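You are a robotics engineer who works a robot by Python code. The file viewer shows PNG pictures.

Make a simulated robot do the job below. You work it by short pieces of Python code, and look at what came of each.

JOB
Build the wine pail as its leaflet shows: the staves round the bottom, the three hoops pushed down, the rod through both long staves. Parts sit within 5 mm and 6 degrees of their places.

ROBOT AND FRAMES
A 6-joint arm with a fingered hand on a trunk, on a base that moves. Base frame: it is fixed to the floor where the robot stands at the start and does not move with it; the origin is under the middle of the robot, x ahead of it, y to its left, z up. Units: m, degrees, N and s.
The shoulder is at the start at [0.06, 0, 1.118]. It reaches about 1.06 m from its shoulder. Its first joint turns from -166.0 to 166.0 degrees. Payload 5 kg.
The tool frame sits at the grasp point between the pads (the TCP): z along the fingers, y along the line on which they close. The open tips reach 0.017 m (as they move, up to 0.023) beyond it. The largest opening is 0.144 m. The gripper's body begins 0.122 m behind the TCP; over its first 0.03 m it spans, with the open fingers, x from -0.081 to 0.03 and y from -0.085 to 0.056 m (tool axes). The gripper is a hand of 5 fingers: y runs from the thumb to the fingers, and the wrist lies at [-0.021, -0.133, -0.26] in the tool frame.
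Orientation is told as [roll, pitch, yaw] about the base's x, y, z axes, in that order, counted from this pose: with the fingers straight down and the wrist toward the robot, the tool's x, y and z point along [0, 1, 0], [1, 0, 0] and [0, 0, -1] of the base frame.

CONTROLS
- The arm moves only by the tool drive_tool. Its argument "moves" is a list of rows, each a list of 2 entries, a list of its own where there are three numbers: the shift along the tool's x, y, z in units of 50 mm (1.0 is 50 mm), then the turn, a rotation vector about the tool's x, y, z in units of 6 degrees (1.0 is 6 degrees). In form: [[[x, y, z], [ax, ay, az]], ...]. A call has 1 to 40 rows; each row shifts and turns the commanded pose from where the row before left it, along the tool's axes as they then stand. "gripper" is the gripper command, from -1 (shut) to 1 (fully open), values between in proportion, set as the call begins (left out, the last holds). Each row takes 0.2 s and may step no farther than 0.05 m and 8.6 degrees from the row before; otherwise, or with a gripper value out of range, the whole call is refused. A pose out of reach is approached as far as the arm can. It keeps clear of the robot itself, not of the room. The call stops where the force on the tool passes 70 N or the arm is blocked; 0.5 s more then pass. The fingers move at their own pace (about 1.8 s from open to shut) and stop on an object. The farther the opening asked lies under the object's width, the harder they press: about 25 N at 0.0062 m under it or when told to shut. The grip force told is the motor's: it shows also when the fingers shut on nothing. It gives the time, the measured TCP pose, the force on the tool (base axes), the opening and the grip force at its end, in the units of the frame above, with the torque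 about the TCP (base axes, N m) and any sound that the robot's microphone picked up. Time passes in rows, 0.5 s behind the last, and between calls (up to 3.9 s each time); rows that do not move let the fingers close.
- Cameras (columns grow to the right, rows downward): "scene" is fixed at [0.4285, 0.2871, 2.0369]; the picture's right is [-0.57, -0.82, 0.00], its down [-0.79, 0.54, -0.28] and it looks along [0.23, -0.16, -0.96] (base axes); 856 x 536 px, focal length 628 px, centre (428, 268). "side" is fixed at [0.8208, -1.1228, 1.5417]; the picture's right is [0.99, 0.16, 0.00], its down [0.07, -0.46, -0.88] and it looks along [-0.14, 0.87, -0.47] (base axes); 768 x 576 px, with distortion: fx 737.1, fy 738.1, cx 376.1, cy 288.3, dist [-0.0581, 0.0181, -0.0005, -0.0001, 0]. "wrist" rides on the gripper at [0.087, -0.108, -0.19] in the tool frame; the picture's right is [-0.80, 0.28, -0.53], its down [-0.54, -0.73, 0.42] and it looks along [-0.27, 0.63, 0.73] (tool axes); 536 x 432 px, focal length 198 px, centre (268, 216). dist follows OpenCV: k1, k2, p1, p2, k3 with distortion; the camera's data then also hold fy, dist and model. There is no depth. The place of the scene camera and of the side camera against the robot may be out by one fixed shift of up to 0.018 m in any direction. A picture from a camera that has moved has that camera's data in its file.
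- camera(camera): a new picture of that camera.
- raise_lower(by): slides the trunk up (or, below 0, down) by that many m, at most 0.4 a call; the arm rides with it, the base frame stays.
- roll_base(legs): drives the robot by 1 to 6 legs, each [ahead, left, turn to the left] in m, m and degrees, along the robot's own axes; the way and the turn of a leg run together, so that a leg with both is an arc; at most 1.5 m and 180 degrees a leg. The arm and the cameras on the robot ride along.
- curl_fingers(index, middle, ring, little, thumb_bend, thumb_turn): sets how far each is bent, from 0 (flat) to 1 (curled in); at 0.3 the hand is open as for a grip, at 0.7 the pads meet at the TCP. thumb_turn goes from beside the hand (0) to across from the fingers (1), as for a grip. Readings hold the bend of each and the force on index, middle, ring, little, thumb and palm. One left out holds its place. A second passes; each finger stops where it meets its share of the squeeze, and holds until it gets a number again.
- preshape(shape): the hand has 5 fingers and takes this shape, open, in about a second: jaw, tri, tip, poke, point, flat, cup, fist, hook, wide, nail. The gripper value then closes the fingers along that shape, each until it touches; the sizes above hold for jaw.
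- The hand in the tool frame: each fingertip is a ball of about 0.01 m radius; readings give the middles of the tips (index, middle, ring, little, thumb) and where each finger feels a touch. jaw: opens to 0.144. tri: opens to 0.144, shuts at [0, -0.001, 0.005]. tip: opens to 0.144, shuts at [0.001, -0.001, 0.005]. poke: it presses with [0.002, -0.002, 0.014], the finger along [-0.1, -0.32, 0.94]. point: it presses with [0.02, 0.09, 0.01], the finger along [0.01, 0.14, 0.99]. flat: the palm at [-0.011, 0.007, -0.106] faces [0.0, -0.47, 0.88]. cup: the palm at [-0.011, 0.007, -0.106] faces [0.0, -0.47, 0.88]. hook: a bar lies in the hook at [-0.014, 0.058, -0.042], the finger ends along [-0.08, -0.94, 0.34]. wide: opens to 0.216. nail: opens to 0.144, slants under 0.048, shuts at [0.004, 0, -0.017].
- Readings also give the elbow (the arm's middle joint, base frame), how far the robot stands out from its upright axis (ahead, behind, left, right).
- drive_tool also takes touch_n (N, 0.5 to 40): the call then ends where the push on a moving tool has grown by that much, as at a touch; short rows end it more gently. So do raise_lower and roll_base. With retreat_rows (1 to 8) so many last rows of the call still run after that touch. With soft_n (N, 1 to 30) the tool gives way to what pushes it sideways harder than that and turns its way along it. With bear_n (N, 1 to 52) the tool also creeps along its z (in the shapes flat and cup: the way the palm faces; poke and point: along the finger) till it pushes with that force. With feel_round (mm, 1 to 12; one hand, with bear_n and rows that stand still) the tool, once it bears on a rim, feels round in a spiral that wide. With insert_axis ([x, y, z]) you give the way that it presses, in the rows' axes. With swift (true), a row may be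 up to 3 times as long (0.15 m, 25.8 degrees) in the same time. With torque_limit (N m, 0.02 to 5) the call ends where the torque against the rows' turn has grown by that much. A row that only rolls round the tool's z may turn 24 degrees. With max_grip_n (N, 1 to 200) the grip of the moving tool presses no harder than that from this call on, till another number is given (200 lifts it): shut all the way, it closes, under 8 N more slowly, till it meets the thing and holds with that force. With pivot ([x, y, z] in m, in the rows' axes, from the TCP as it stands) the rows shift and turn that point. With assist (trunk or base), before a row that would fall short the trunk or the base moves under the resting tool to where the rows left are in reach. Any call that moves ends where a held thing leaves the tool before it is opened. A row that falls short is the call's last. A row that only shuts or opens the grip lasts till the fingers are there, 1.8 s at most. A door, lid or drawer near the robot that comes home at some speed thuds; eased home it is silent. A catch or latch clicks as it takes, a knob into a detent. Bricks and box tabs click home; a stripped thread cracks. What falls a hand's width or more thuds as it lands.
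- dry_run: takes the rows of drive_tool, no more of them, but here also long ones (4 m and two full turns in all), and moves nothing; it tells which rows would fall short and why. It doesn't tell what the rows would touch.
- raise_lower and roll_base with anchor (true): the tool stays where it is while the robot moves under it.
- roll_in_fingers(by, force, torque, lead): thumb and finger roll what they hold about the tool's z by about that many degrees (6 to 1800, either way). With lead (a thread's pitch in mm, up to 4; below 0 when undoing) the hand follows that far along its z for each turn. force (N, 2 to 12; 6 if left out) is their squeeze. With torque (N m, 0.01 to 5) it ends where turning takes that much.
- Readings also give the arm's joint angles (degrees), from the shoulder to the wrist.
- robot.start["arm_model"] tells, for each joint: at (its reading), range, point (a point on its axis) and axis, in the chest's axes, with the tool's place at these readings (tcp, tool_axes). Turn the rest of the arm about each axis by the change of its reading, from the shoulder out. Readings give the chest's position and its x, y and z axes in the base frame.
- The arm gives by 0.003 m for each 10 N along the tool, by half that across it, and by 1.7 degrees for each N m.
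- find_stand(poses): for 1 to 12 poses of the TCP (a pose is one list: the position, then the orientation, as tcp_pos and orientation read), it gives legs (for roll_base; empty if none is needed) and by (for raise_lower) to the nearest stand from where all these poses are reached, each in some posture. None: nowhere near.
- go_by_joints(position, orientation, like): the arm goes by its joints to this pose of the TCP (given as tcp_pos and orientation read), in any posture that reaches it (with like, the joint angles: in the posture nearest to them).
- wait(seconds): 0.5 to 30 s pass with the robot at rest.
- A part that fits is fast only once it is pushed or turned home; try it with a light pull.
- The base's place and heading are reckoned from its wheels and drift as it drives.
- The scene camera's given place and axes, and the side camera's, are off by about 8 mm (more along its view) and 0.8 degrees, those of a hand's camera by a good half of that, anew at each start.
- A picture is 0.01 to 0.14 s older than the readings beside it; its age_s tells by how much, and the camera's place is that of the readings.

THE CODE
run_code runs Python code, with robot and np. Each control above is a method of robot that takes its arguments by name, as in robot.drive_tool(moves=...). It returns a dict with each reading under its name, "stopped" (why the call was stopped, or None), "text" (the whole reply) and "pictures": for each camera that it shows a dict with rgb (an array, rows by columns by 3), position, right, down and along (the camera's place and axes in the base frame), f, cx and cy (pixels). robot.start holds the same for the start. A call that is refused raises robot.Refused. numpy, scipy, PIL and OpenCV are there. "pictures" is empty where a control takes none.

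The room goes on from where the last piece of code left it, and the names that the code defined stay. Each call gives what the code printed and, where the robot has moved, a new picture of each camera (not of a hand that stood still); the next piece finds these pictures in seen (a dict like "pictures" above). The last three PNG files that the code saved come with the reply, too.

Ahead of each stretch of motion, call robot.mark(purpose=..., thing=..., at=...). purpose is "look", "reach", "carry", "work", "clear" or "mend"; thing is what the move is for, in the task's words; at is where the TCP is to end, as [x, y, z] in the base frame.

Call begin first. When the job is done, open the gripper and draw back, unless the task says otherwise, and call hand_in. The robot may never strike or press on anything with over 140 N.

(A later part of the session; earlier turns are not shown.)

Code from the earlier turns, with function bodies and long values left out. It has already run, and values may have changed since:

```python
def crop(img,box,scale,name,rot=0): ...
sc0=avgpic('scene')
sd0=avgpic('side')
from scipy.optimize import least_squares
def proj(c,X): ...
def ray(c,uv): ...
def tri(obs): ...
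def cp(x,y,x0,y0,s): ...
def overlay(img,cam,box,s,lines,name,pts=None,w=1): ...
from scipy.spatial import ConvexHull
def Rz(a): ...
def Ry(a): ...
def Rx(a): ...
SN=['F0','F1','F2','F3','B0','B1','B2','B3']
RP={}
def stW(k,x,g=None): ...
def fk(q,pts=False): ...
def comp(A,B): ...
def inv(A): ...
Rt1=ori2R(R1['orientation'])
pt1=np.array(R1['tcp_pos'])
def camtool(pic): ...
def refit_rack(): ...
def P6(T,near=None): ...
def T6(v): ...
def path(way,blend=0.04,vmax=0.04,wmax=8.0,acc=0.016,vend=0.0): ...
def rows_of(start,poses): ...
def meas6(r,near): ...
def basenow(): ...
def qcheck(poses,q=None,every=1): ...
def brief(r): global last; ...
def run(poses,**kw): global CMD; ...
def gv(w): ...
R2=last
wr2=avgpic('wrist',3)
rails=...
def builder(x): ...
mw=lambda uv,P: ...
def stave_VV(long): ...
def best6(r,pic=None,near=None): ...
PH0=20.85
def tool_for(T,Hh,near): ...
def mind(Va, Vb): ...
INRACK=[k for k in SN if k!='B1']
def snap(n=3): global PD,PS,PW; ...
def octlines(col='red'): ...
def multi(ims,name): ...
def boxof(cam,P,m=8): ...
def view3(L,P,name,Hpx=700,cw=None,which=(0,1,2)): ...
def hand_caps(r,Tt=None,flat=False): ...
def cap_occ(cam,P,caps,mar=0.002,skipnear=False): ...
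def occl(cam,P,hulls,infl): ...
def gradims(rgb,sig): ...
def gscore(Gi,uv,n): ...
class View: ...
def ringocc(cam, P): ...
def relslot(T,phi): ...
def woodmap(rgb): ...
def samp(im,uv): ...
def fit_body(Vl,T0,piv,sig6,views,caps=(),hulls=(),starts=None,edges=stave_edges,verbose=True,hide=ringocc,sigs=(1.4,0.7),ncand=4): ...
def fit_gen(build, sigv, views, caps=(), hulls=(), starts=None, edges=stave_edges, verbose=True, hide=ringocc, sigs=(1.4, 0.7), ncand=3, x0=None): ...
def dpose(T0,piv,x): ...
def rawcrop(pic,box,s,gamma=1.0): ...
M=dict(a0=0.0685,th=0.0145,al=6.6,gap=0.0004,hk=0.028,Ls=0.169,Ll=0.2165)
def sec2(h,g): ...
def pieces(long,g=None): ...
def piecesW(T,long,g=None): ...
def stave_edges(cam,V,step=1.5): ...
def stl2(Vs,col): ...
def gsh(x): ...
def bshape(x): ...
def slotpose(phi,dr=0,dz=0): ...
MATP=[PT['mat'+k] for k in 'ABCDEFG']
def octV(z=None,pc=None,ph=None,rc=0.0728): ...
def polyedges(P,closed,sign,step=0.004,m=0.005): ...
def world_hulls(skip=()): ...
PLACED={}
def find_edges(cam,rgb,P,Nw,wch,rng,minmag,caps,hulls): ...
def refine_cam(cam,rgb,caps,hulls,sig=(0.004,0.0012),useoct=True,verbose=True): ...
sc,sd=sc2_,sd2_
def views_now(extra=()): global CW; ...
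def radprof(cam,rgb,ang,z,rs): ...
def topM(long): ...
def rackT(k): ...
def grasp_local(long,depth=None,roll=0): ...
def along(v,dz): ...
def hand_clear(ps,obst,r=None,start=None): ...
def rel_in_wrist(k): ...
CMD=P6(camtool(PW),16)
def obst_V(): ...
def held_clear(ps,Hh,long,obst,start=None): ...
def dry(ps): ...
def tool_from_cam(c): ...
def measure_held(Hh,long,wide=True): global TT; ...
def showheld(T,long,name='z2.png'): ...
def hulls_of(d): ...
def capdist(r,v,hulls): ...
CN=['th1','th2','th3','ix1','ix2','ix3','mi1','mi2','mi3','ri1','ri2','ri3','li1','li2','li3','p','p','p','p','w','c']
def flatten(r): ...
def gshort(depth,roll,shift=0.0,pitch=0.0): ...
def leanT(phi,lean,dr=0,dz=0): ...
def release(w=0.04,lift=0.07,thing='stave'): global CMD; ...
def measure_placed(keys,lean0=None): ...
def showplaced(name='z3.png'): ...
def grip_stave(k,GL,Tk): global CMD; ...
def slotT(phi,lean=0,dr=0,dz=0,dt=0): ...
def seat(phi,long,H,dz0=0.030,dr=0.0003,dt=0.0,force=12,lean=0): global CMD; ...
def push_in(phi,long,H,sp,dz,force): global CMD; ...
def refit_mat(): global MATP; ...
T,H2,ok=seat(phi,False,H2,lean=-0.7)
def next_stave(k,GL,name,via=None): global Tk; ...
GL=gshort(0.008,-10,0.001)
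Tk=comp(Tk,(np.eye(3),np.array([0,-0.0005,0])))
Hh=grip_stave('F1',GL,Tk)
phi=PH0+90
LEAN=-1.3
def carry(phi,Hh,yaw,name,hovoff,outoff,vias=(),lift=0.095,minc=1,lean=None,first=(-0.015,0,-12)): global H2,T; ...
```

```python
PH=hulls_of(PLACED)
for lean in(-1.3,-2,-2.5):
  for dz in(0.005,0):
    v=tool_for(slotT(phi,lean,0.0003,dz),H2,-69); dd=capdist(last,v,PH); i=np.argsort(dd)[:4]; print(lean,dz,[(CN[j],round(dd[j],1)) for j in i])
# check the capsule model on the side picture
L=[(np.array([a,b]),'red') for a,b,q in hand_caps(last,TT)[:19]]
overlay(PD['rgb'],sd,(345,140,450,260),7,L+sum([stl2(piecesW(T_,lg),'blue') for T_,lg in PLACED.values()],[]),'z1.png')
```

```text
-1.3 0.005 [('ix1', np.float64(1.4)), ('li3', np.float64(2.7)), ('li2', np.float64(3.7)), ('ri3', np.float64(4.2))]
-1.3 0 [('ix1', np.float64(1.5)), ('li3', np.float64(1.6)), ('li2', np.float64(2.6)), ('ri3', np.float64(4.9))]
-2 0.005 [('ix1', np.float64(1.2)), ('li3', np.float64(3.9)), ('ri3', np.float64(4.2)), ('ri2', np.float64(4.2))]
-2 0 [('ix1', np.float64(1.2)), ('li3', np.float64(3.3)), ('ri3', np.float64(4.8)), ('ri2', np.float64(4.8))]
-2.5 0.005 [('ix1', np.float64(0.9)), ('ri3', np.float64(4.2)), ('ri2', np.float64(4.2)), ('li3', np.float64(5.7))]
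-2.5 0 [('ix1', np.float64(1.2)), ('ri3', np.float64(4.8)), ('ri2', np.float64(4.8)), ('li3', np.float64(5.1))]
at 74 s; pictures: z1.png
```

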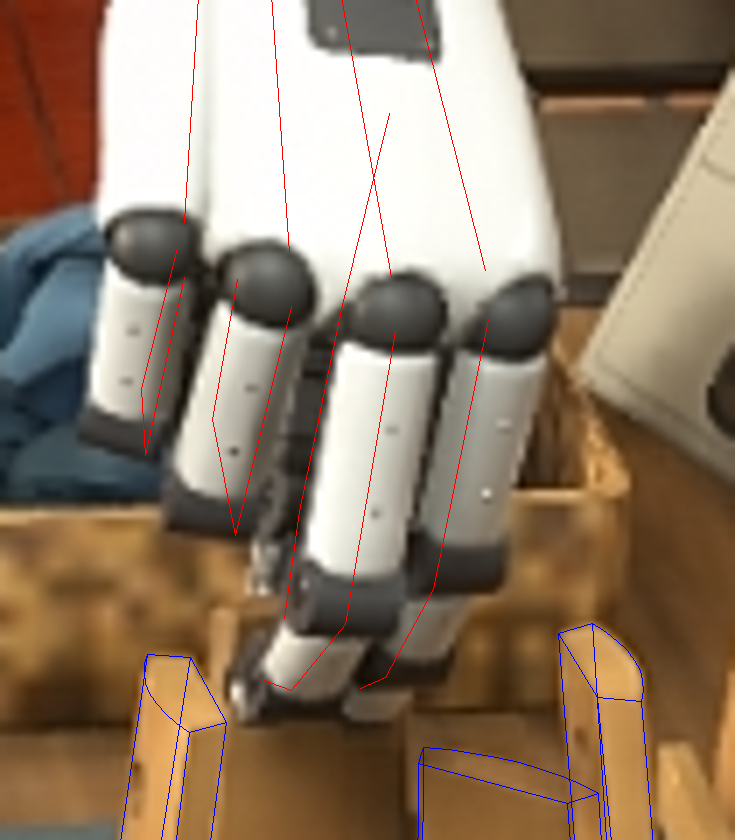

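```python
def toolcam(c,Tt): return dict(c,R=c['R']@Tt[0],t=Tt[0].T@(c['t']-Tt[1]))
cA=toolcam(sd,TT); cB=toolcam(sd,(Rt1,pt1)); cC=toolcam(sd,T6(best6(R2,wr2,16)))
for nm,a,b,c in [('ringPIP',(210,500),(985,965),None),('litPIP',(124,420),(835,975),(790,420)),('ringMCP',(268,283),(960,515),None),('litMCP',(152,247),(805,605),None),('midMCP',(395,312),(1075,420),None),('ixMCP',(508,318),(1085,290),None)]:
    print(nm,tri([(cA,cp(*a,345,140,7)),(cB,cp(*b,190,250,8))]))
    if c: print('  ',tri([(cA,cp(*a,345,140,7)),(cC,cp(*c,480,110,8))]))
```

```text
ringPIP (array([-0.0486,  0.0448, -0.0553]), [array([-1.4,  1.9]), array([-0.5, -3.8])])
litPIP (array([-0.0697,  0.0312, -0.0671]), [array([-1.6,  2.1]), array([-0.6, -4.4])])
   (array([-0.0664,  0.0235, -0.0644]), [array([-0.9,  1.7]), array([-0.3, -1.8])])
ringMCP (array([-0.0444,  0.0433, -0.1146]), [array([-0.1,  0.2]), array([-0.1, -0.4])])
litMCP (array([-0.0697,  0.0304, -0.1152]), [array([-0.1,  0.1]), array([-0. , -0.2])])
midMCP (array([-0.0154,  0.0511, -0.1134]), [array([-0.3,  0.5]), array([-0.1, -1. ])])
ixMCP (array([ 0.0146,  0.0461, -0.1141]), [array([ 0.2, -0.3]), array([0.1, 0.6])])
at 74 s; pictures: none, as the robot has not moved
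```

```python
for nm,a in [('ring',(210,500)),('lit',(124,420)),('mid',(352,600)),('ix',(455,565))]:
    o=cA['t']; d=ray(cA,cp(*a,345,140,7)); print(nm,[(o+d*(y-o[1])/d[1]).round(4) for y in ({'ring':(0.025,0.031,0.037),'lit':(0.013,0.019,0.025),'mid':(0.06,0.066,0.072),'ix':(0.042,0.048,0.054)}[nm])])
def hand_caps(r,Tt=None):
    f=np.array(r['fingertips']); caps=[]
    def ch(P,rad):
        for a,b,q in zip(P[:-1],P[1:],rad): caps.append((np.array(a,float),np.array(b,float),q))
    def mix(tip,shut,opn,y0,y1):
        t=np.clip((abs(tip[1])-y0)/(y1-y0),-0.2,1.7); return [np.array(a)*(1-t)+np.array(b)*t for a,b in zip(shut,opn)]
    ch([f[4]]+mix(f[4],[(0.001,-0.031,-0.021),(0.004,-0.044,-0.072)],[(0,-0.072,-0.026),(0.003,-0.055,-0.076)],0.018,0.083)+[(0.005,-0.045,-0.125)],[0.011,0.013,0.022])
    ch([f[0]]+mix(f[0],[(0.013,0.03,-0.009),(0.014,0.048,-0.046)],[(0.013,0.079,-0.02),(0.014,0.07,-0.058)],0.012,0.081)+[(0.0146,0.046,-0.114)],[0.010,0.011,0.012])
    ch([f[1]]+mix(f[1],[(-0.013,0.036,-0.006),(-0.014,0.066,-0.045)],[(-0.014,0.094,-0.016),(-0.014,0.093,-0.058)],0.012,0.082)+[(-0.0154,0.051,-0.114)],[0.010,0.011,0.012])
    if f[2][1]<0.0 and f[2][2]<-0.05: ch([f[2],(-0.04,-0.006,-0.066),(-0.045,0.031,-0.053),(-0.0444,0.043,-0.115)],[0.01,0.011,0.011])
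    else: m=np.array((-0.0444,0.043,-0.115)); ch([f[2],m+(f[2]-m)*0.8,m+(f[2]-m)*0.5,m],[0.01,0.011,0.011])
    if f[3][1]<0.0 and f[3][2]<-0.05: ch([f[3],(-0.059,-0.008,-0.074),(-0.066,0.019,-0.065),(-0.0697,0.03,-0.115)],[0.01,0.01,0.011])
    else: m=np.array((-0.0697,0.03,-0.115)); ch([f[3],m+(f[3]-m)*0.8,m+(f[3]-m)*0.5,m],[0.01,0.01,0.011])
    for x,y in((0.012,0.03),(-0.014,0.04),(-0.04,0.032),(-0.063,0.02)): ch([(x,y,-0.122),(x*0.7-0.006,-0.06,-0.167)],[0.02])
    ch([(-0.021,-0.07,-0.18),(-0.021,-0.133,-0.26)],[0.05]); ch([(0.087,-0.113,-0.2),(0.0,-0.09,-0.2)],[0.016])
    if Tt is None: return caps
    R,p=Tt; out=[(R@a+p,R@b+p,q) for a,b,q in caps]
    J=[np.array(r['chest position'])+x for x in fk(np.array(r['joint angles']),True)]
    return out+[(J[4],J[3],0.06),(J[3],J[2],0.07),(J[2],J[1],0.075)]
from scipy.spatial import cKDTree
def surfpts(V,step=0.0012):
    h=ConvexHull(V); out=[]
    for s in h.simplices:
        a,b,c=V[s]; n=int(max(np.linalg.norm(b-a),np.linalg.norm(c-a),np.linalg.norm(c-b))/step)+1
        u,v=np.meshgrid(np.linspace(0,1,n+1),np.linspace(0,1,n+1)); m=u+v<=1; out.append(a+u[m][:,None]*(b-a)+v[m][:,None]*(c-a))
    P=np.concatenate(out); return P[P[:,2]>0.95]
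def tree_placed(): return cKDTree(np.concatenate([surfpts(piecesW(T_,lg)[1]) for T_,lg in PLACED.values()]))
def capdist2(r,v,tr):
    R,p=T6(v); return np.array([tr.query((a+np.linspace(0,1,25)[:,None]*(b-a))@R.T+p)[0].min()-q for a,b,q in hand_caps(r)])*1000
tr=tree_placed()
for lean in(-1.3,-2.2):
  for dz in(0.01,0.005,0):
    v=tool_for(slotT(phi,lean,0.0003,dz),H2,-69); dd=capdist2(last,v,tr); i=np.argsort(dd)[:4]; print(lean,dz,[(CN[j],round(float(dd[j]),1)) for j in i])
```

```text
ring [array([-0.0407,  0.025 , -0.0493]), array([-0.0426,  0.031 , -0.0522]), array([-0.0445,  0.037 , -0.0552])]
lit [array([-0.0624,  0.013 , -0.0626]), array([-0.0642,  0.019 , -0.0654]), array([-0.066 ,  0.025 , -0.0683])]
mid [array([-0.0118,  0.06  , -0.0435]), array([-0.0139,  0.066 , -0.0466]), array([-0.016 ,  0.072 , -0.0496])]
ix [array([ 0.0182,  0.042 , -0.0461]), array([ 0.016 ,  0.048 , -0.0491]), array([ 0.0137,  0.054 , -0.0521])]
-1.3 0.01 [('ix1', 3.0), ('ri3', 3.7), ('ri2', 3.7), ('ix2', 10.3)]
-1.3 0.005 [('ri2', 0.6), ('ri3', 0.6), ('ix1', 3.4), ('ix2', 9.7)]
-1.3 0 [('ri2', -0.9), ('ri3', -0.9), ('ix1', 3.7), ('ix2', 10.2)]
-2.2 0.01 [('ix1', 2.5), ('ri3', 5.8), ('ri2', 5.8), ('ix2', 8.8)]
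-2.2 0.005 [('ix1', 2.9), ('ri3', 3.0), ('ri2', 3.0), ('ix2', 8.0)]
-2.2 0 [('ri2', 1.6), ('ri3', 1.6), ('ix1', 3.3), ('ix2', 8.5)]
at 74 s; pictures: none, as the robot has not moved
```

```python
T,H2,ok=seat(phi,False,H2,lean=-2.0,dr=0.0005,dt=-0.0003); print(ok); showheld(T,False)
L=[(np.array([a,b]),'red') for a,b,q in hand_caps(last,TT)[:15]]
overlay(PD['rgb'],sd,(345,170,450,280),5,L+sum([stl2(piecesW(T_,lg),'blue') for T_,lg in PLACED.values()],[]),'z1.png')
```

```text
t 75.5 stop None | tcp [0.6743, 0.0588, 1.0126] [-10.9, 3.8, -69.2] | F [0.1, -0.2, -0.6] T [-0.01, 0.01, 0.0] | w 0.0093 grip 25.4 [11.3, 11.1, 0.1, 0.1, 22.1, 0.1] | q [-25.2, 11.6, 0.0, 108.9, -60.1, 89.8, 77.3]
   touch : [[0.0126, 0.0052, 0.0049], [-0.0116, 0.0048, 0.005], None, None, [0.0006, -0.0101, 0.0041]]
   joints allow a turn about the tool's z of : [150.0, -190.0]
  meas-cmd [ 1.4 -0.3 -0.   0.2  0.1  0. ]
cam [-0.01 -0.    0.14] [ 1.9 -0.6  0.2] [(116, -0.14, 0.23), (16, 0.02, 0.05)]
fit [-0.25  0.08  0.02 -0.76  0.2   0.15] [-364.7, -364.7, -364.6] -417.4 [54, 38, 148, 135]
before entry [-1.64 -1.39 30.48 -0.67 -1.75  0.31]
t 77.3 stop stopped in row 7: the force on the tool changed by as much as was asked; the commanded pose now lies on the row's line, as far along as the tool got | tcp [0.675, 0.058, 1.0019] [-10.4, 3.3, -69.6] | F [1.7, 0.9, 1.1] T [0.0, 0.02, 0.01] | w 0.0093 grip 24.7 [11.6, 11.7, 0.1, 0.0, 23.2, 0.0] | q [-25.3, 12.2, 0.0, 109.8, -60.1, 88.3, 79.6]
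   touch : [[0.0118, 0.0045, 0.0056], [-0.0121, 0.0041, 0.0044], None, None, [0.0002, -0.0101, 0.0043]]
   joints allow a turn about the tool's z of : [140.0, -70.0]
   stopped in row 7 : the force on the tool changed by as much as was asked; the commanded pose now lies on the row's line, as far along as the tool got
cam [ 0.03  0.09 -0.01] [ 1.6 -0.1 -0.6] [(116, -0.11, 0.18), (10, 0.02, 0.02)]
fit [-0.22 -0.12  0.36  0.1   0.79  0.92] [-345.8, -345.6, -345.5] -365.6 [28, 10, 151, 137]
after [-1.9  -0.16 20.9  -0.05 -1.31  0.78]
False
at 77 s; pictures: scene, wrist, side, z2.png, z1.png
```

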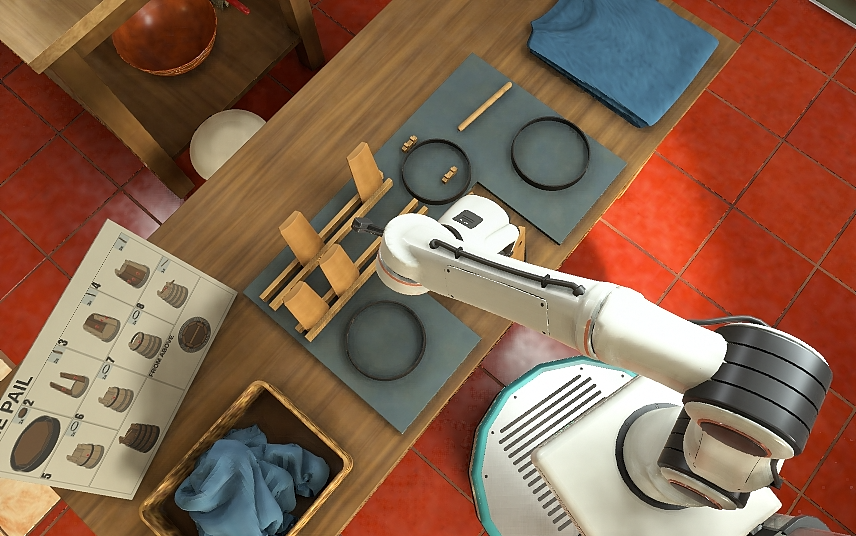

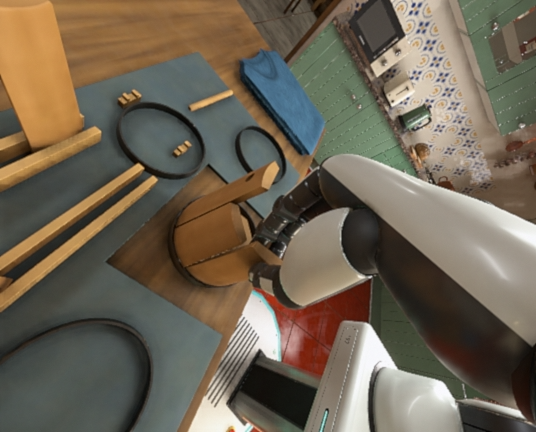

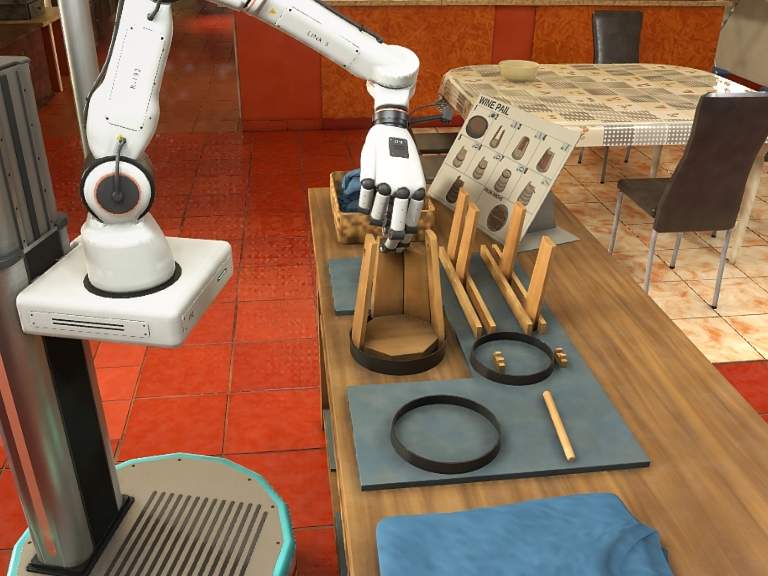

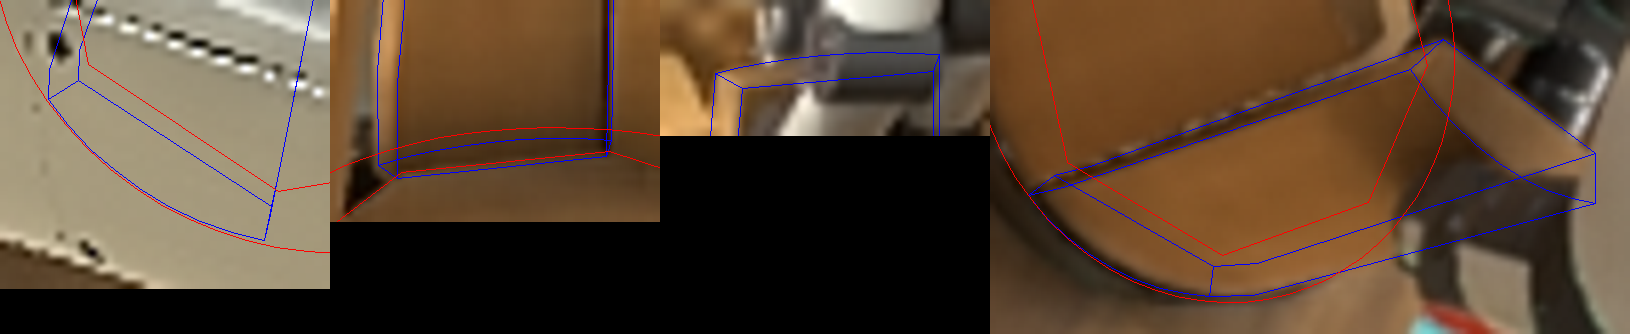

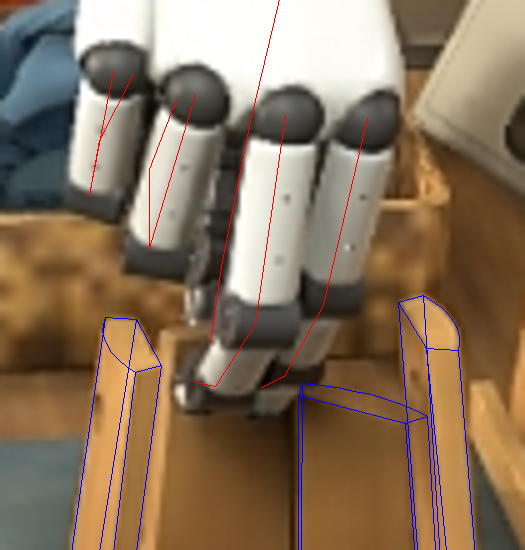

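```python
sp=lambda dz: slotT(phi,-2.0,0.0004,dz,-0.0003)
T,H2,ok=push_in(phi,False,H2,sp,0.0235,12); print(ok); showheld(T,False)
L=[(np.array([a,b]),'red') for a,b,q in hand_caps(last,TT)[:15]]
overlay(PD['rgb'],sd,(345,170,450,280),5,L+sum([stl2(piecesW(T_,lg),'blue') for T_,lg in PLACED.values()],[]),'z1.png')
```

```text
t 78.8 stop stopped in row 5: the force on the tool changed by as much as was asked; the commanded pose now lies on the row's line, as far along as the tool got | tcp [0.6741, 0.0593, 1.0013] [-10.1, 2.5, -70.3] | F [-0.3, 0.0, -2.4] T [-0.03, -0.04, 0.04] | w 0.0087 grip 25.3 [11.3, 11.6, 0.0, 0.0, 22.7, 0.0] | q [-25.7, 12.5, 0.0, 109.9, -60.6, 88.6, 81.1]
   touch : [[0.0116, 0.0048, 0.0053], [-0.0119, 0.0047, 0.0056], None, None, [-0.0003, -0.0096, 0.0038]]
   joints allow a turn about the tool's z of : [140.0, -70.0]
   stopped in row 5 : the force on the tool changed by as much as was asked; the commanded pose now lies on the row's line, as far along as the tool got
cam [0.04 0.16 0.16] [ 2.8 -0.7 -1.1] [(118, -0.12, 0.2), (11, -0.0, 0.07)]
fit [ 0.06 -0.28  0.34 -0.24  0.13  0.82] [-314.5, -314.5, -314.5] -350.7 [24, 9, 150, 137]
after [-0.55 -0.19 19.5   0.03 -1.89  0.77]
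False
at 79 s; pictures: scene, wrist, side, z2.png, z1.png
```

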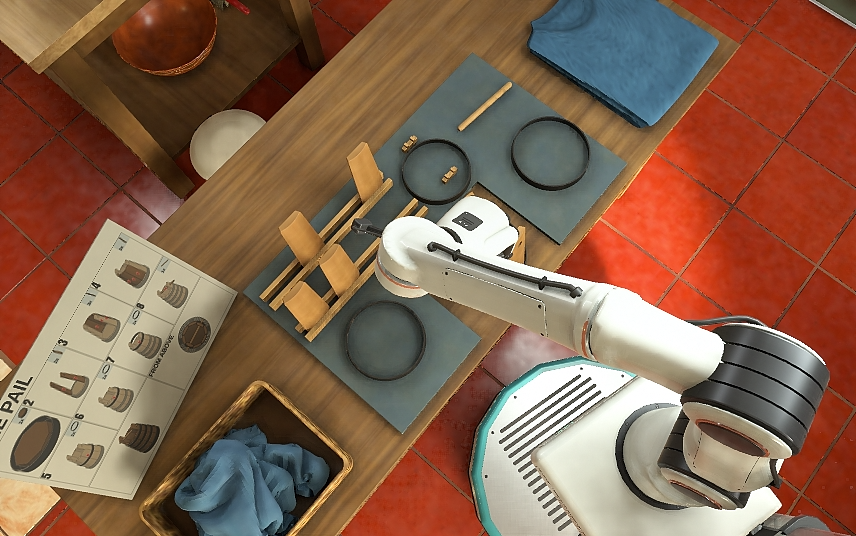

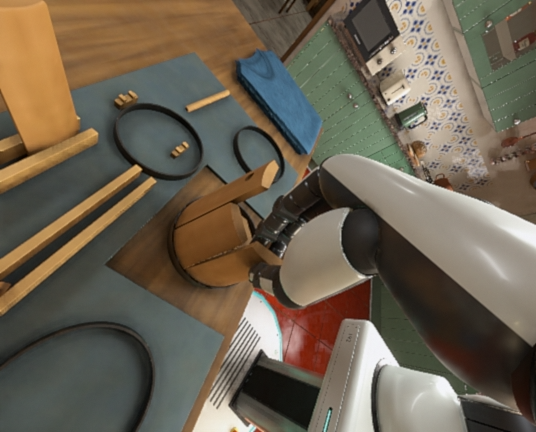

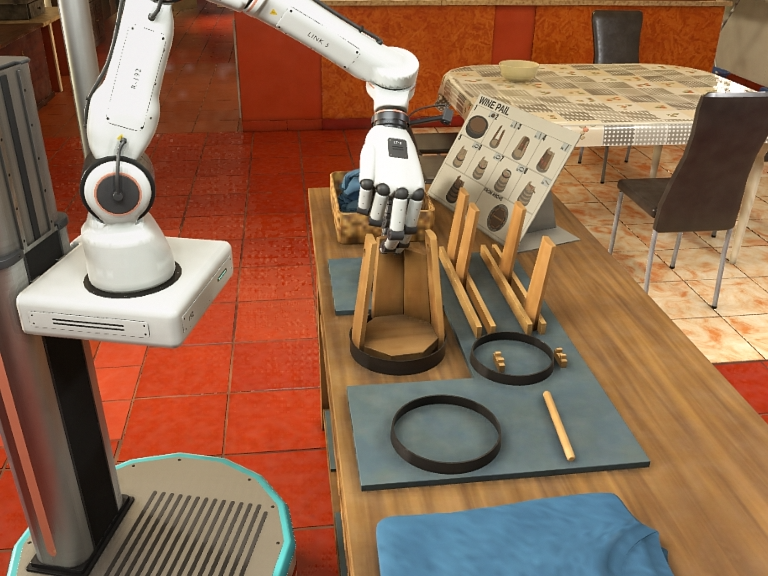

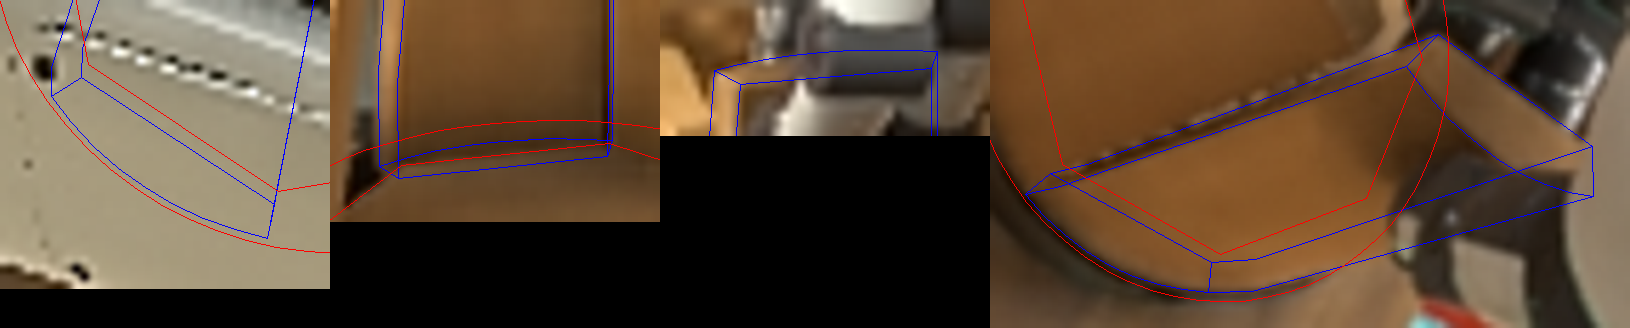

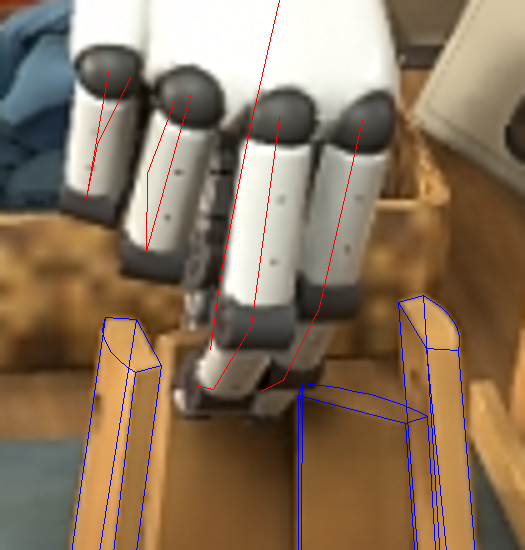

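```python
CMD=P6(TT,CMD[5])
spb=lambda dz,lean: comp(slotT(phi,lean,0.0005,dz,-0.0003),(Rz(0.5),np.zeros(3)))
a=tool_for(spb(0.0195,-1.0),H2,CMD[5]); b=tool_for(spb(-0.008,-1.2),H2,CMD[5]); print(a-CMD)
r=run(np.array([a+(b-a)*t for t in np.linspace(0,1,11)]),touch_n=20); print(r['fingertips'])
snap(); T,H2=measure_held(H2,False,wide=False); print(relslot(T,phi)); showheld(T,False)
L=[(np.array([a,b]),'red') for a,b,q in hand_caps(last,TT)[:15]]
overlay(PD['rgb'],sd,(345,170,450,280),5,L+sum([stl2(piecesW(T_,lg),'blue') for T_,lg in PLACED.values()],[]),'z1.png')
```

```text
[ 0.0009 -0.0025 -0.0001 -0.065   0.8915 -0.2707]
t 81.4 stop None | tcp [0.6756, 0.0548, 0.9791] [-9.9, 3.4, -70.5] | F [1.1, -1.6, 14.5] T [0.06, -0.01, 0.04] | w 0.0099 grip 24.8 [12.8, 13.1, 0.1, 0.0, 25.8, 0.0] | q [-24.8, 14.1, 0.0, 110.9, -59.2, 85.0, 83.2]
   touch : [[0.0109, 0.0034, 0.005], [-0.014, 0.0042, 0.0043], None, None, [-0.0004, -0.0108, 0.0043]]
   joints allow a turn about the tool's z of : [140.0, -70.0]
  meas-cmd [ 1.5 -2.1  5.2  0.2 -0.   0. ]
[[0.0106, 0.0116, 0.0044], [-0.0129, 0.0119, 0.0039], [-0.0358, -0.0058, -0.093], [-0.0522, -0.0077, -0.0994], [-0.001, -0.0171, 0.0041]]
cam [0.04 0.1  0.1 ] [ 2.2  0.2 -0.4] [(117, -0.13, 0.19)]
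fit [ 0.33 -0.66  0.61  0.06  0.87  0.3 ] [-236.6, -236.5, -236.5] -289.8 [153, 122]
[-1.18 -0.15 -1.16  0.04 -0.31  0.95]
at 81 s; pictures: scene, wrist, side, z2.png, z1.png
```

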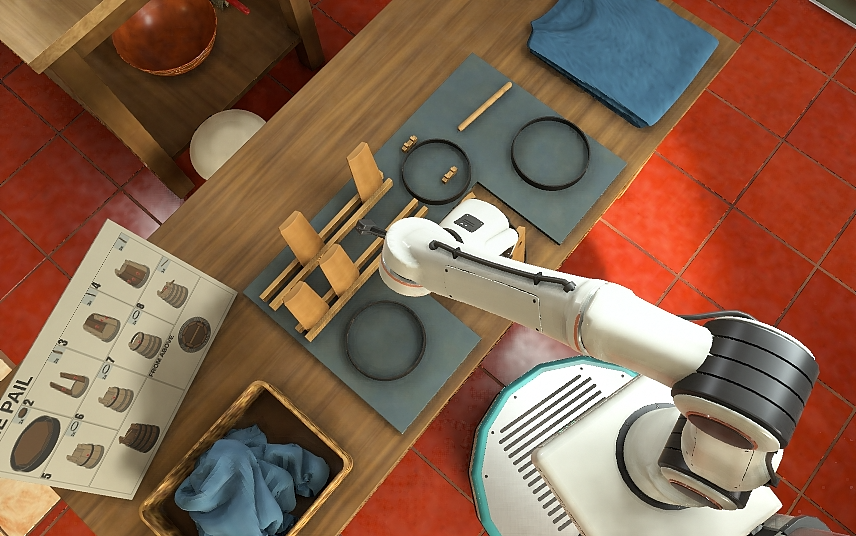

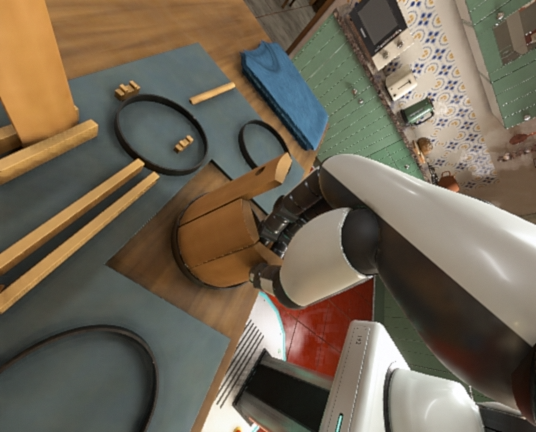

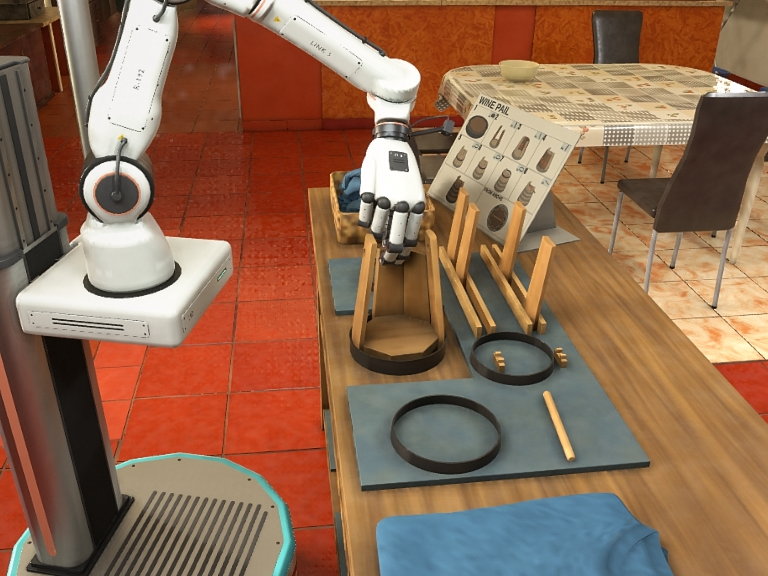

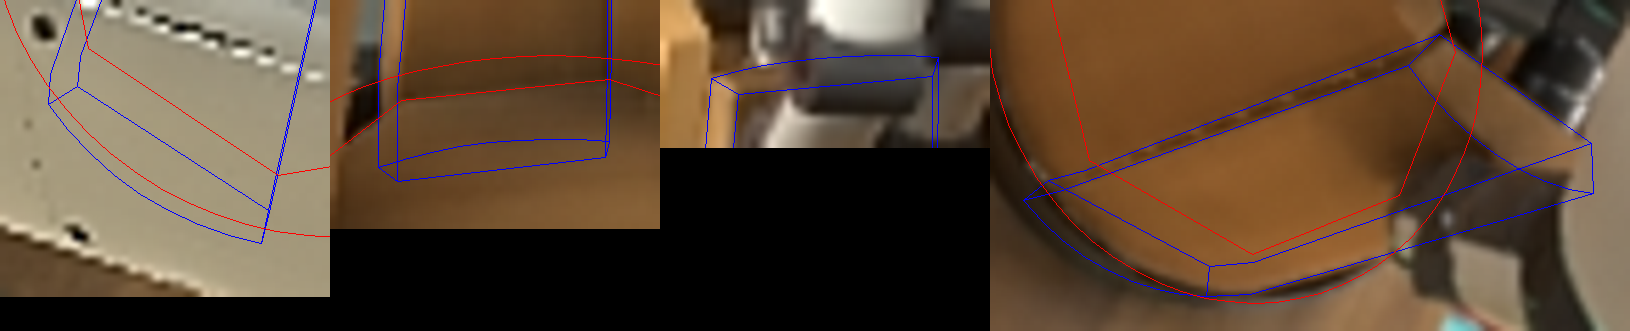

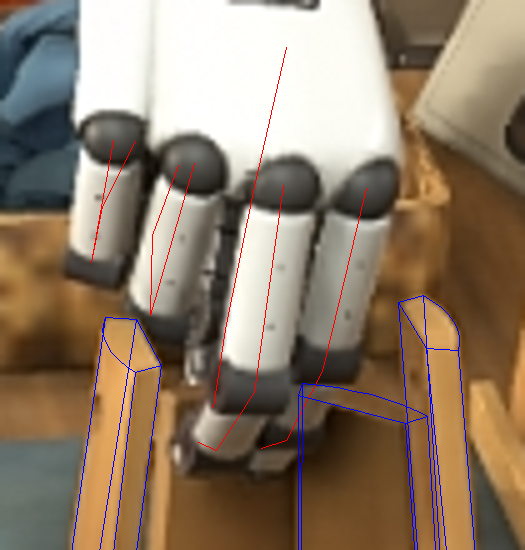

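```python
PLACED[111]=(slotT(phi,0.2,0.0007),False)
def unload():
    global CMD
    fz=last['contact_force'][2]
    if fz>5: run(np.array([CMD+np.r_[0,0,fz*0.0003,0,0,0]]))
unload()
def release(w=0.04,lift=0.07,thing='stave',curl=None):
    global CMD
    CMD=meas6(last,CMD[5])
    ax=Rz(phi+180)@Ry(M['al']-2)@np.array([0,0,1.]); top=CMD+np.r_[ax*lift,0,0,0]
    robot.mark(purpose='clear',thing=thing,at=list(top[:3]))
    if curl:
        r=robot.curl_fingers(index=curl,middle=curl,thumb_bend=curl); brief(r); print(r['fingertips'])
        return run(path([CMD,top],vend=0.015))
    return run(np.r_[[CMD,CMD],path([CMD,top],vend=0.015)],gripper=gv(w))
release(w=0.034,lift=0.095,thing='second short stave')
GL=gshort(0.009,-3,0.0)
robot.mark(purpose='reach',thing='third short stave',at=list(comp(rackT('F2'),GL)[1]))
r=robot.curl_fingers(ring=0,little=0); brief(r); print(r['fingertips'],r['bend'])
print(next_stave('F2',GL,'third short stave'))
```

```text
t 81.9 stop None | tcp [0.674, 0.0557, 0.9809] [-10.2, 3.4, -70.6] | F [0.9, 0.6, 7.1] T [0.03, -0.05, 0.07] | w 0.0098 grip 24.4 [12.1, 12.5, 0.1, 0.0, 24.4, 0.0] | q [-24.9, 13.9, 0.0, 110.9, -59.2, 85.3, 83.0]
   touch : [[0.0113, 0.0036, 0.0043], [-0.0138, 0.0043, 0.0042], None, None, [-0.0003, -0.0108, 0.0043]]
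   joints allow a turn about the tool's z of : [140.0, -70.0]
  meas-cmd [-0.1 -1.2  2.7 -0.1 -0.  -0.1]
t 85.5 stop None | tcp [0.6772, 0.0506, 1.0746] [-10.3, 3.4, -70.6] | F [-0.9, -0.6, -0.5] T [0.01, 0.03, 0.01] | w 0.0356 grip 0.1 [0.0, 0.0, 0.1, 0.0, 0.1, 0.0] | q [-24.1, 8.2, 0.0, 104.1, -63.3, 98.6, 69.8]
   joints allow a turn about the tool's z of : [70.0, -190.0]
  meas-cmd [ 0.4  2.2 -1.  -0.1  0.   0. ]
t 86.8 stop None | tcp [0.6772, 0.0506, 1.0746] [-10.3, 3.4, -70.6] | F [-0.3, 0.5, 0.2] T [0.02, -0.03, 0.02] | w 0.0412 grip 0.0 [0.0, 0.0, 0.1, 0.1, 0.0, 0.0] | q [-24.1, 8.2, 0.0, 104.1, -63.2, 98.6, 69.8]
   mean force : [-0.1, -0.15, -0.13]
[[0.0119, 0.0271, 0.0048], [-0.0125, 0.0273, 0.0055], [-0.0378, -0.0042, -0.055], [-0.0543, -0.0072, -0.0684], [0.0004, -0.0276, 0.0044]] [0.61, 0.61, 0.85, 0.87, 0.6, 1.0]
q min [-29.   8.   0.  87. -63.  44.   4.] max [-24.  24.   0. 104. -24.  97.  69.] maxstep [ 1.  3.  0.  3.  6.  5. 10.] err 0.0
[21 18 21 28 30 42 69 63 60 56 52 32 13  7]
t 90.2 stop None | tcp [0.8204, 0.2623, 1.0105] [-3.3, 8.1, 15.9] | F [0.1, 0.3, 0.0] T [0.0, -0.01, 0.02] | w 0.0412 grip 0.0 [0.0, 0.1, 0.0, 0.0, 0.0, 0.1] | q [-26.9, 24.1, 0.0, 90.6, -24.4, 44.0, 6.5]
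   joints allow a turn about the tool's z of : [100.0, -100.0]
  meas-cmd [ 0.4  2.4 -4.4 -0.3  0.1 -0. ]
cam [-0.06  0.08 -0.05] [-0.3  1.6 -0. ] [(52, -0.13, 0.18)]
placed 201 [ 0.16  0.66 -0.25 -0.09  0.88  0.8 ]
placed 21 [-1.13  2.13 -0.02 -0.2   0.59 -1.43]
placed 66 [-1.54 -0.74 -1.43 -0.06  0.93  2.83]
placed 111 [-1.17  0.01 -0.    0.23  0.73  0.86]
fit [-0.99 -2.5   0.09 -0.21  0.03 -0.08] [-158.0, -157.9] -151.4 [22, 104]
True
at 90 s; pictures: scene, wrist, side, z3.png, z2.png
```

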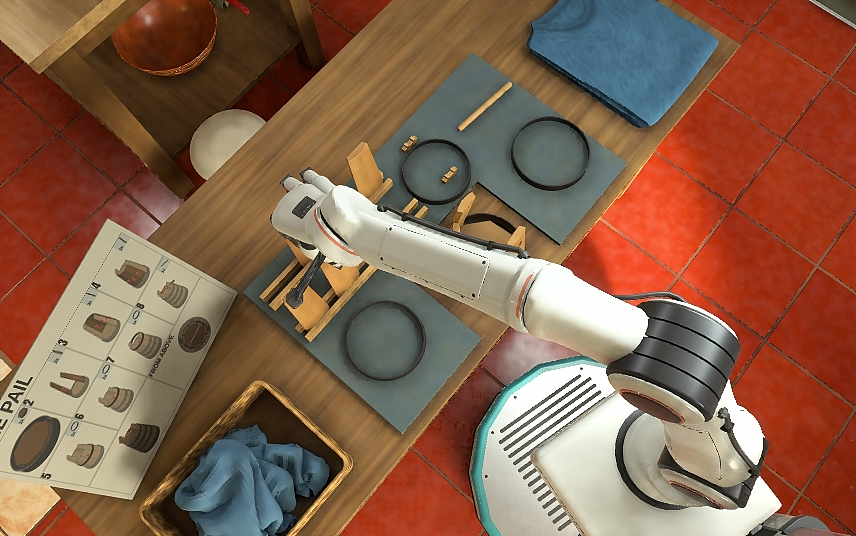

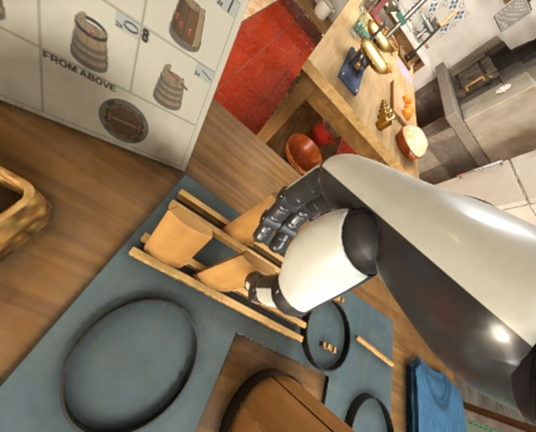

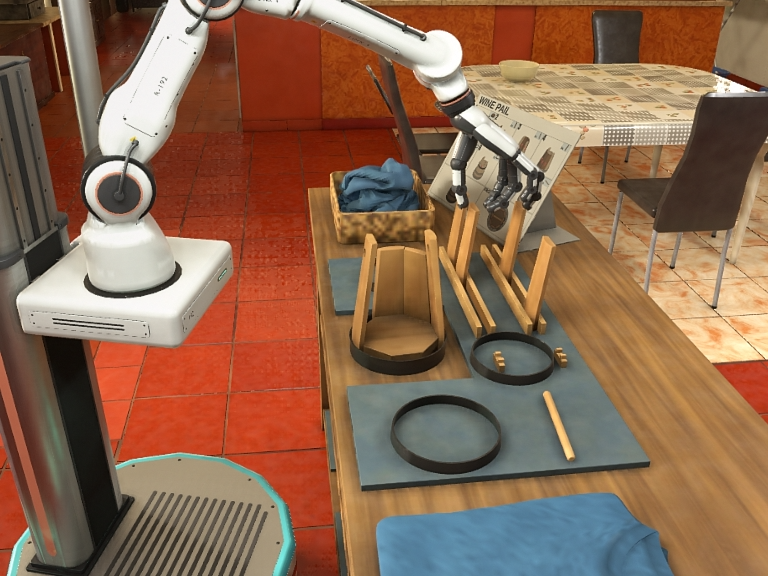

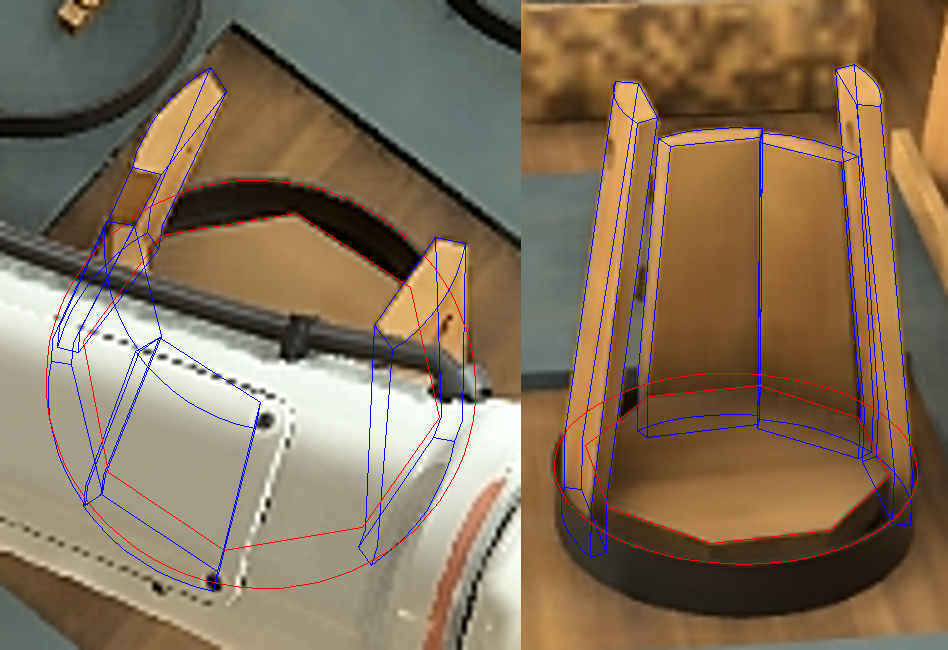

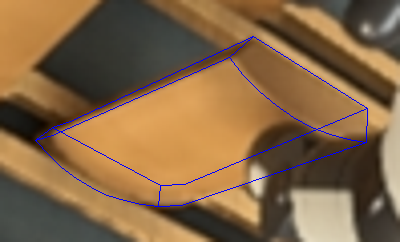

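```python
print(last['bend'],last['fingertips'])
crop(PD['rgb'],(440,100,570,250),7,'z1.png')
```

```text
[0.61, 0.61, 0.29, 0.39, 0.6, 1.0] [[0.0119, 0.0271, 0.0048], [-0.0125, 0.0273, 0.0055], [-0.0414, 0.0882, -0.0168], [-0.0658, 0.0698, -0.0379], [0.0004, -0.0276, 0.0044]]
at 90 s; pictures: z1.png
```

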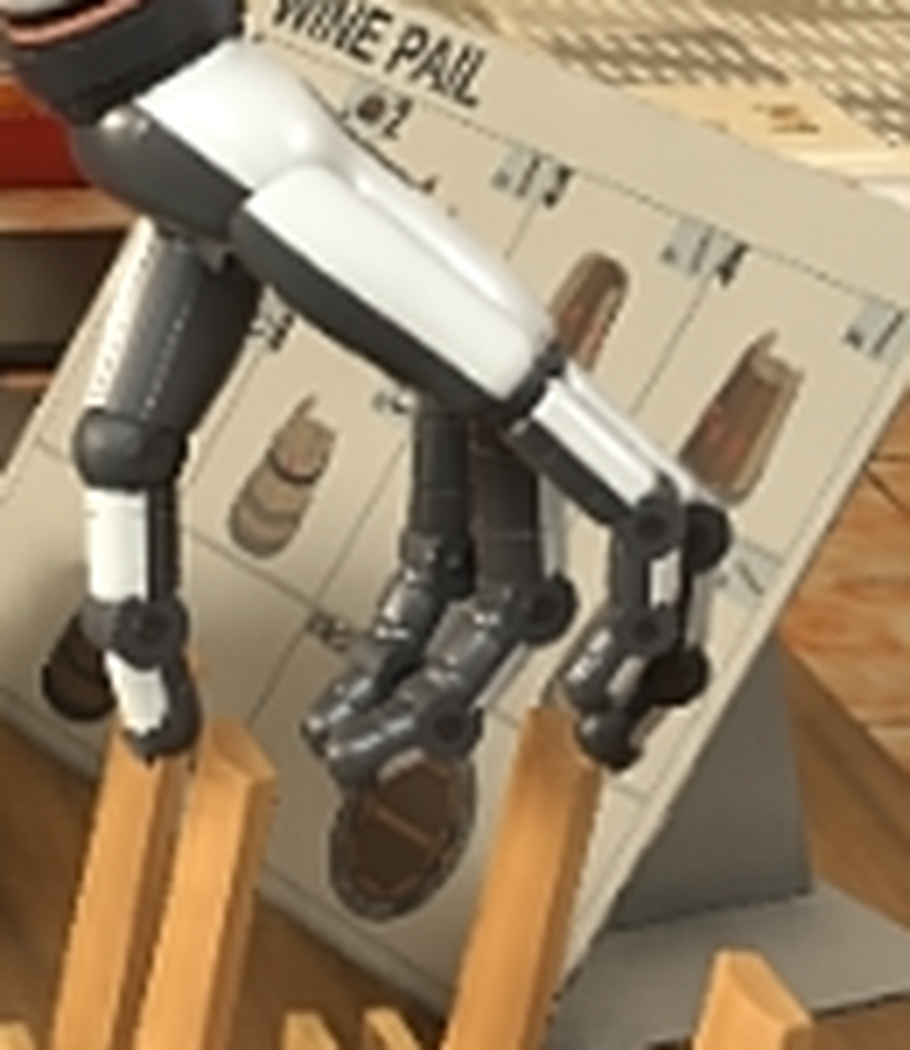

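```python
CMD=P6(camtool(PW),16); g=P6(comp(Tk,GL),16)
r=run(path([CMD,g],vmax=0.012,acc=0.008)); print(r['bend'],r['fingertips'])
r=robot.curl_fingers(index=0.8,middle=0.8,thumb_bend=0.8); brief(r); print(r['bend'],r['fingertips'])
```

```text
t 92.1 stop None | tcp [0.8171, 0.2577, 0.9909] [-2.8, 8.0, 16.0] | F [-0.8, 0.6, 0.0] T [0.02, -0.01, 0.05] | w 0.0412 grip 0.1 [0.0, 0.1, 0.0, 0.0, 0.0, 0.0] | q [-26.4, 24.5, 0.0, 93.0, -23.0, 40.4, 7.4]
   joints allow a turn about the tool's z of : [100.0, -110.0]
  meas-cmd [0.7 1.4 0.6 0.4 0.  0.2]
[0.61, 0.61, 0.16, 0.22, 0.5, 1.0] [[0.0119, 0.0271, 0.0048], [-0.0125, 0.0273, 0.0055], [-0.0441, 0.1115, -0.0193], [-0.07, 0.0902, -0.04], [0.0004, -0.0276, 0.0044]]
t 93.3 stop None | tcp [0.8164, 0.2578, 0.9905] [-2.6, 8.3, 16.2] | F [-1.3, -0.3, 0.6] T [0.0, 0.18, 0.03] | w 0.0166 grip 18.9 [9.3, 8.7, 0.0, 0.0, 20.1, 0.0] | q [-26.3, 24.5, 0.0, 92.9, -22.7, 40.7, 6.9]
   mean force : [-0.82, -0.2, 0.31]
   touch : [[0.0107, 0.008, 0.001], [-0.0151, 0.0071, 0.001], None, None, [0.0017, -0.0072, 0.0032]]
[0.7, 0.7, 0.06, 0.09, 0.67, 1.0] [[0.0094, 0.0152, 0.0024], [-0.0148, 0.0156, 0.0016], [-0.0465, 0.1305, -0.0257], [-0.0741, 0.1011, -0.0459], [0.0026, -0.016, 0.0043]]
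at 93 s; pictures: scene, wrist, side
```

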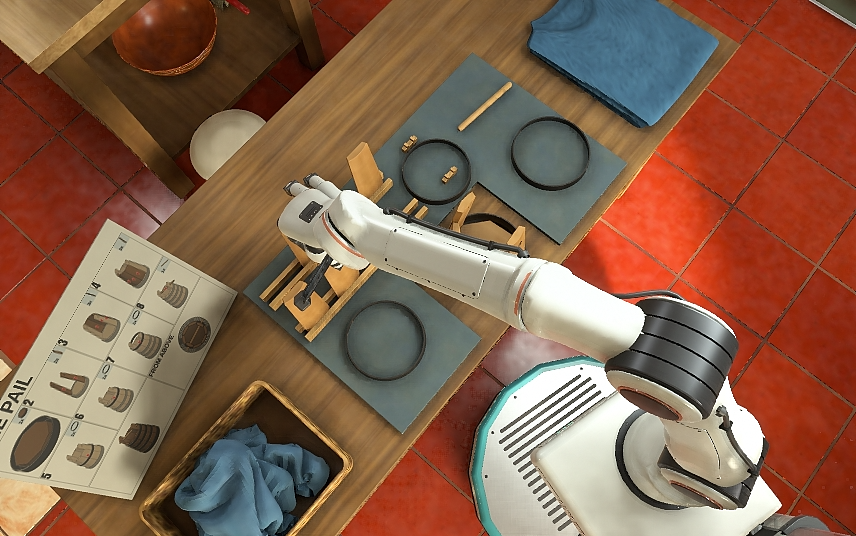

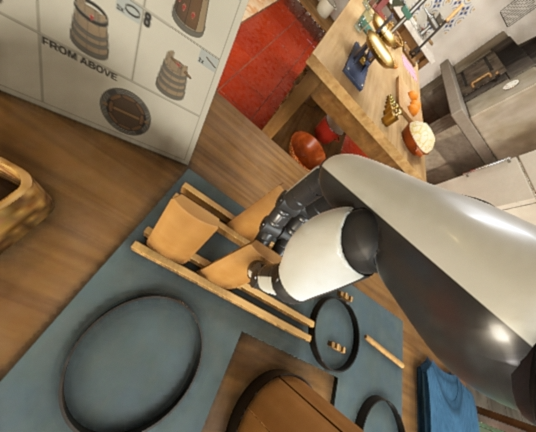

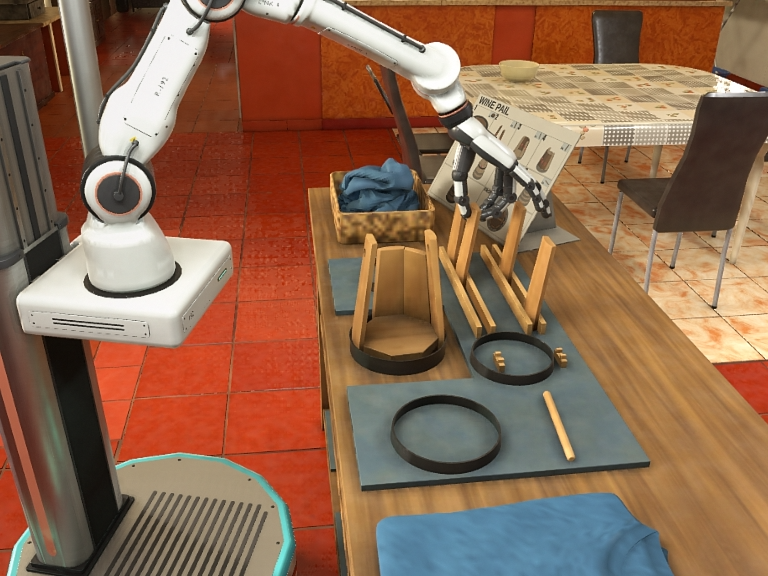

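```python
INRACK.remove('F2'); Hh=inv(GL); phi=PH0+135; LEAN=-0.7
via=np.r_[0.66,0.17,1.085,-3,7,-8]
print(carry(phi,Hh,-24,'third short stave',(0.028,0.0),(0.045,0.0),vias=[via],first=(-0.015,0,-3)))
```

```text
q min [-30. -20.   0.  89. -47.  42.   5.] max [-18.  24.   0. 136. -24.  57.  50.] maxstep [3. 6. 0. 7. 3. 5. 7.] err 0.0
[27 28 25 30 55 88 77 64 53 39 35 28 21 19]
[15 21 40 56 69 76 85 68 43 41 30  4 -6 -7]
False
at 93 s; pictures: none, as the robot has not moved
```

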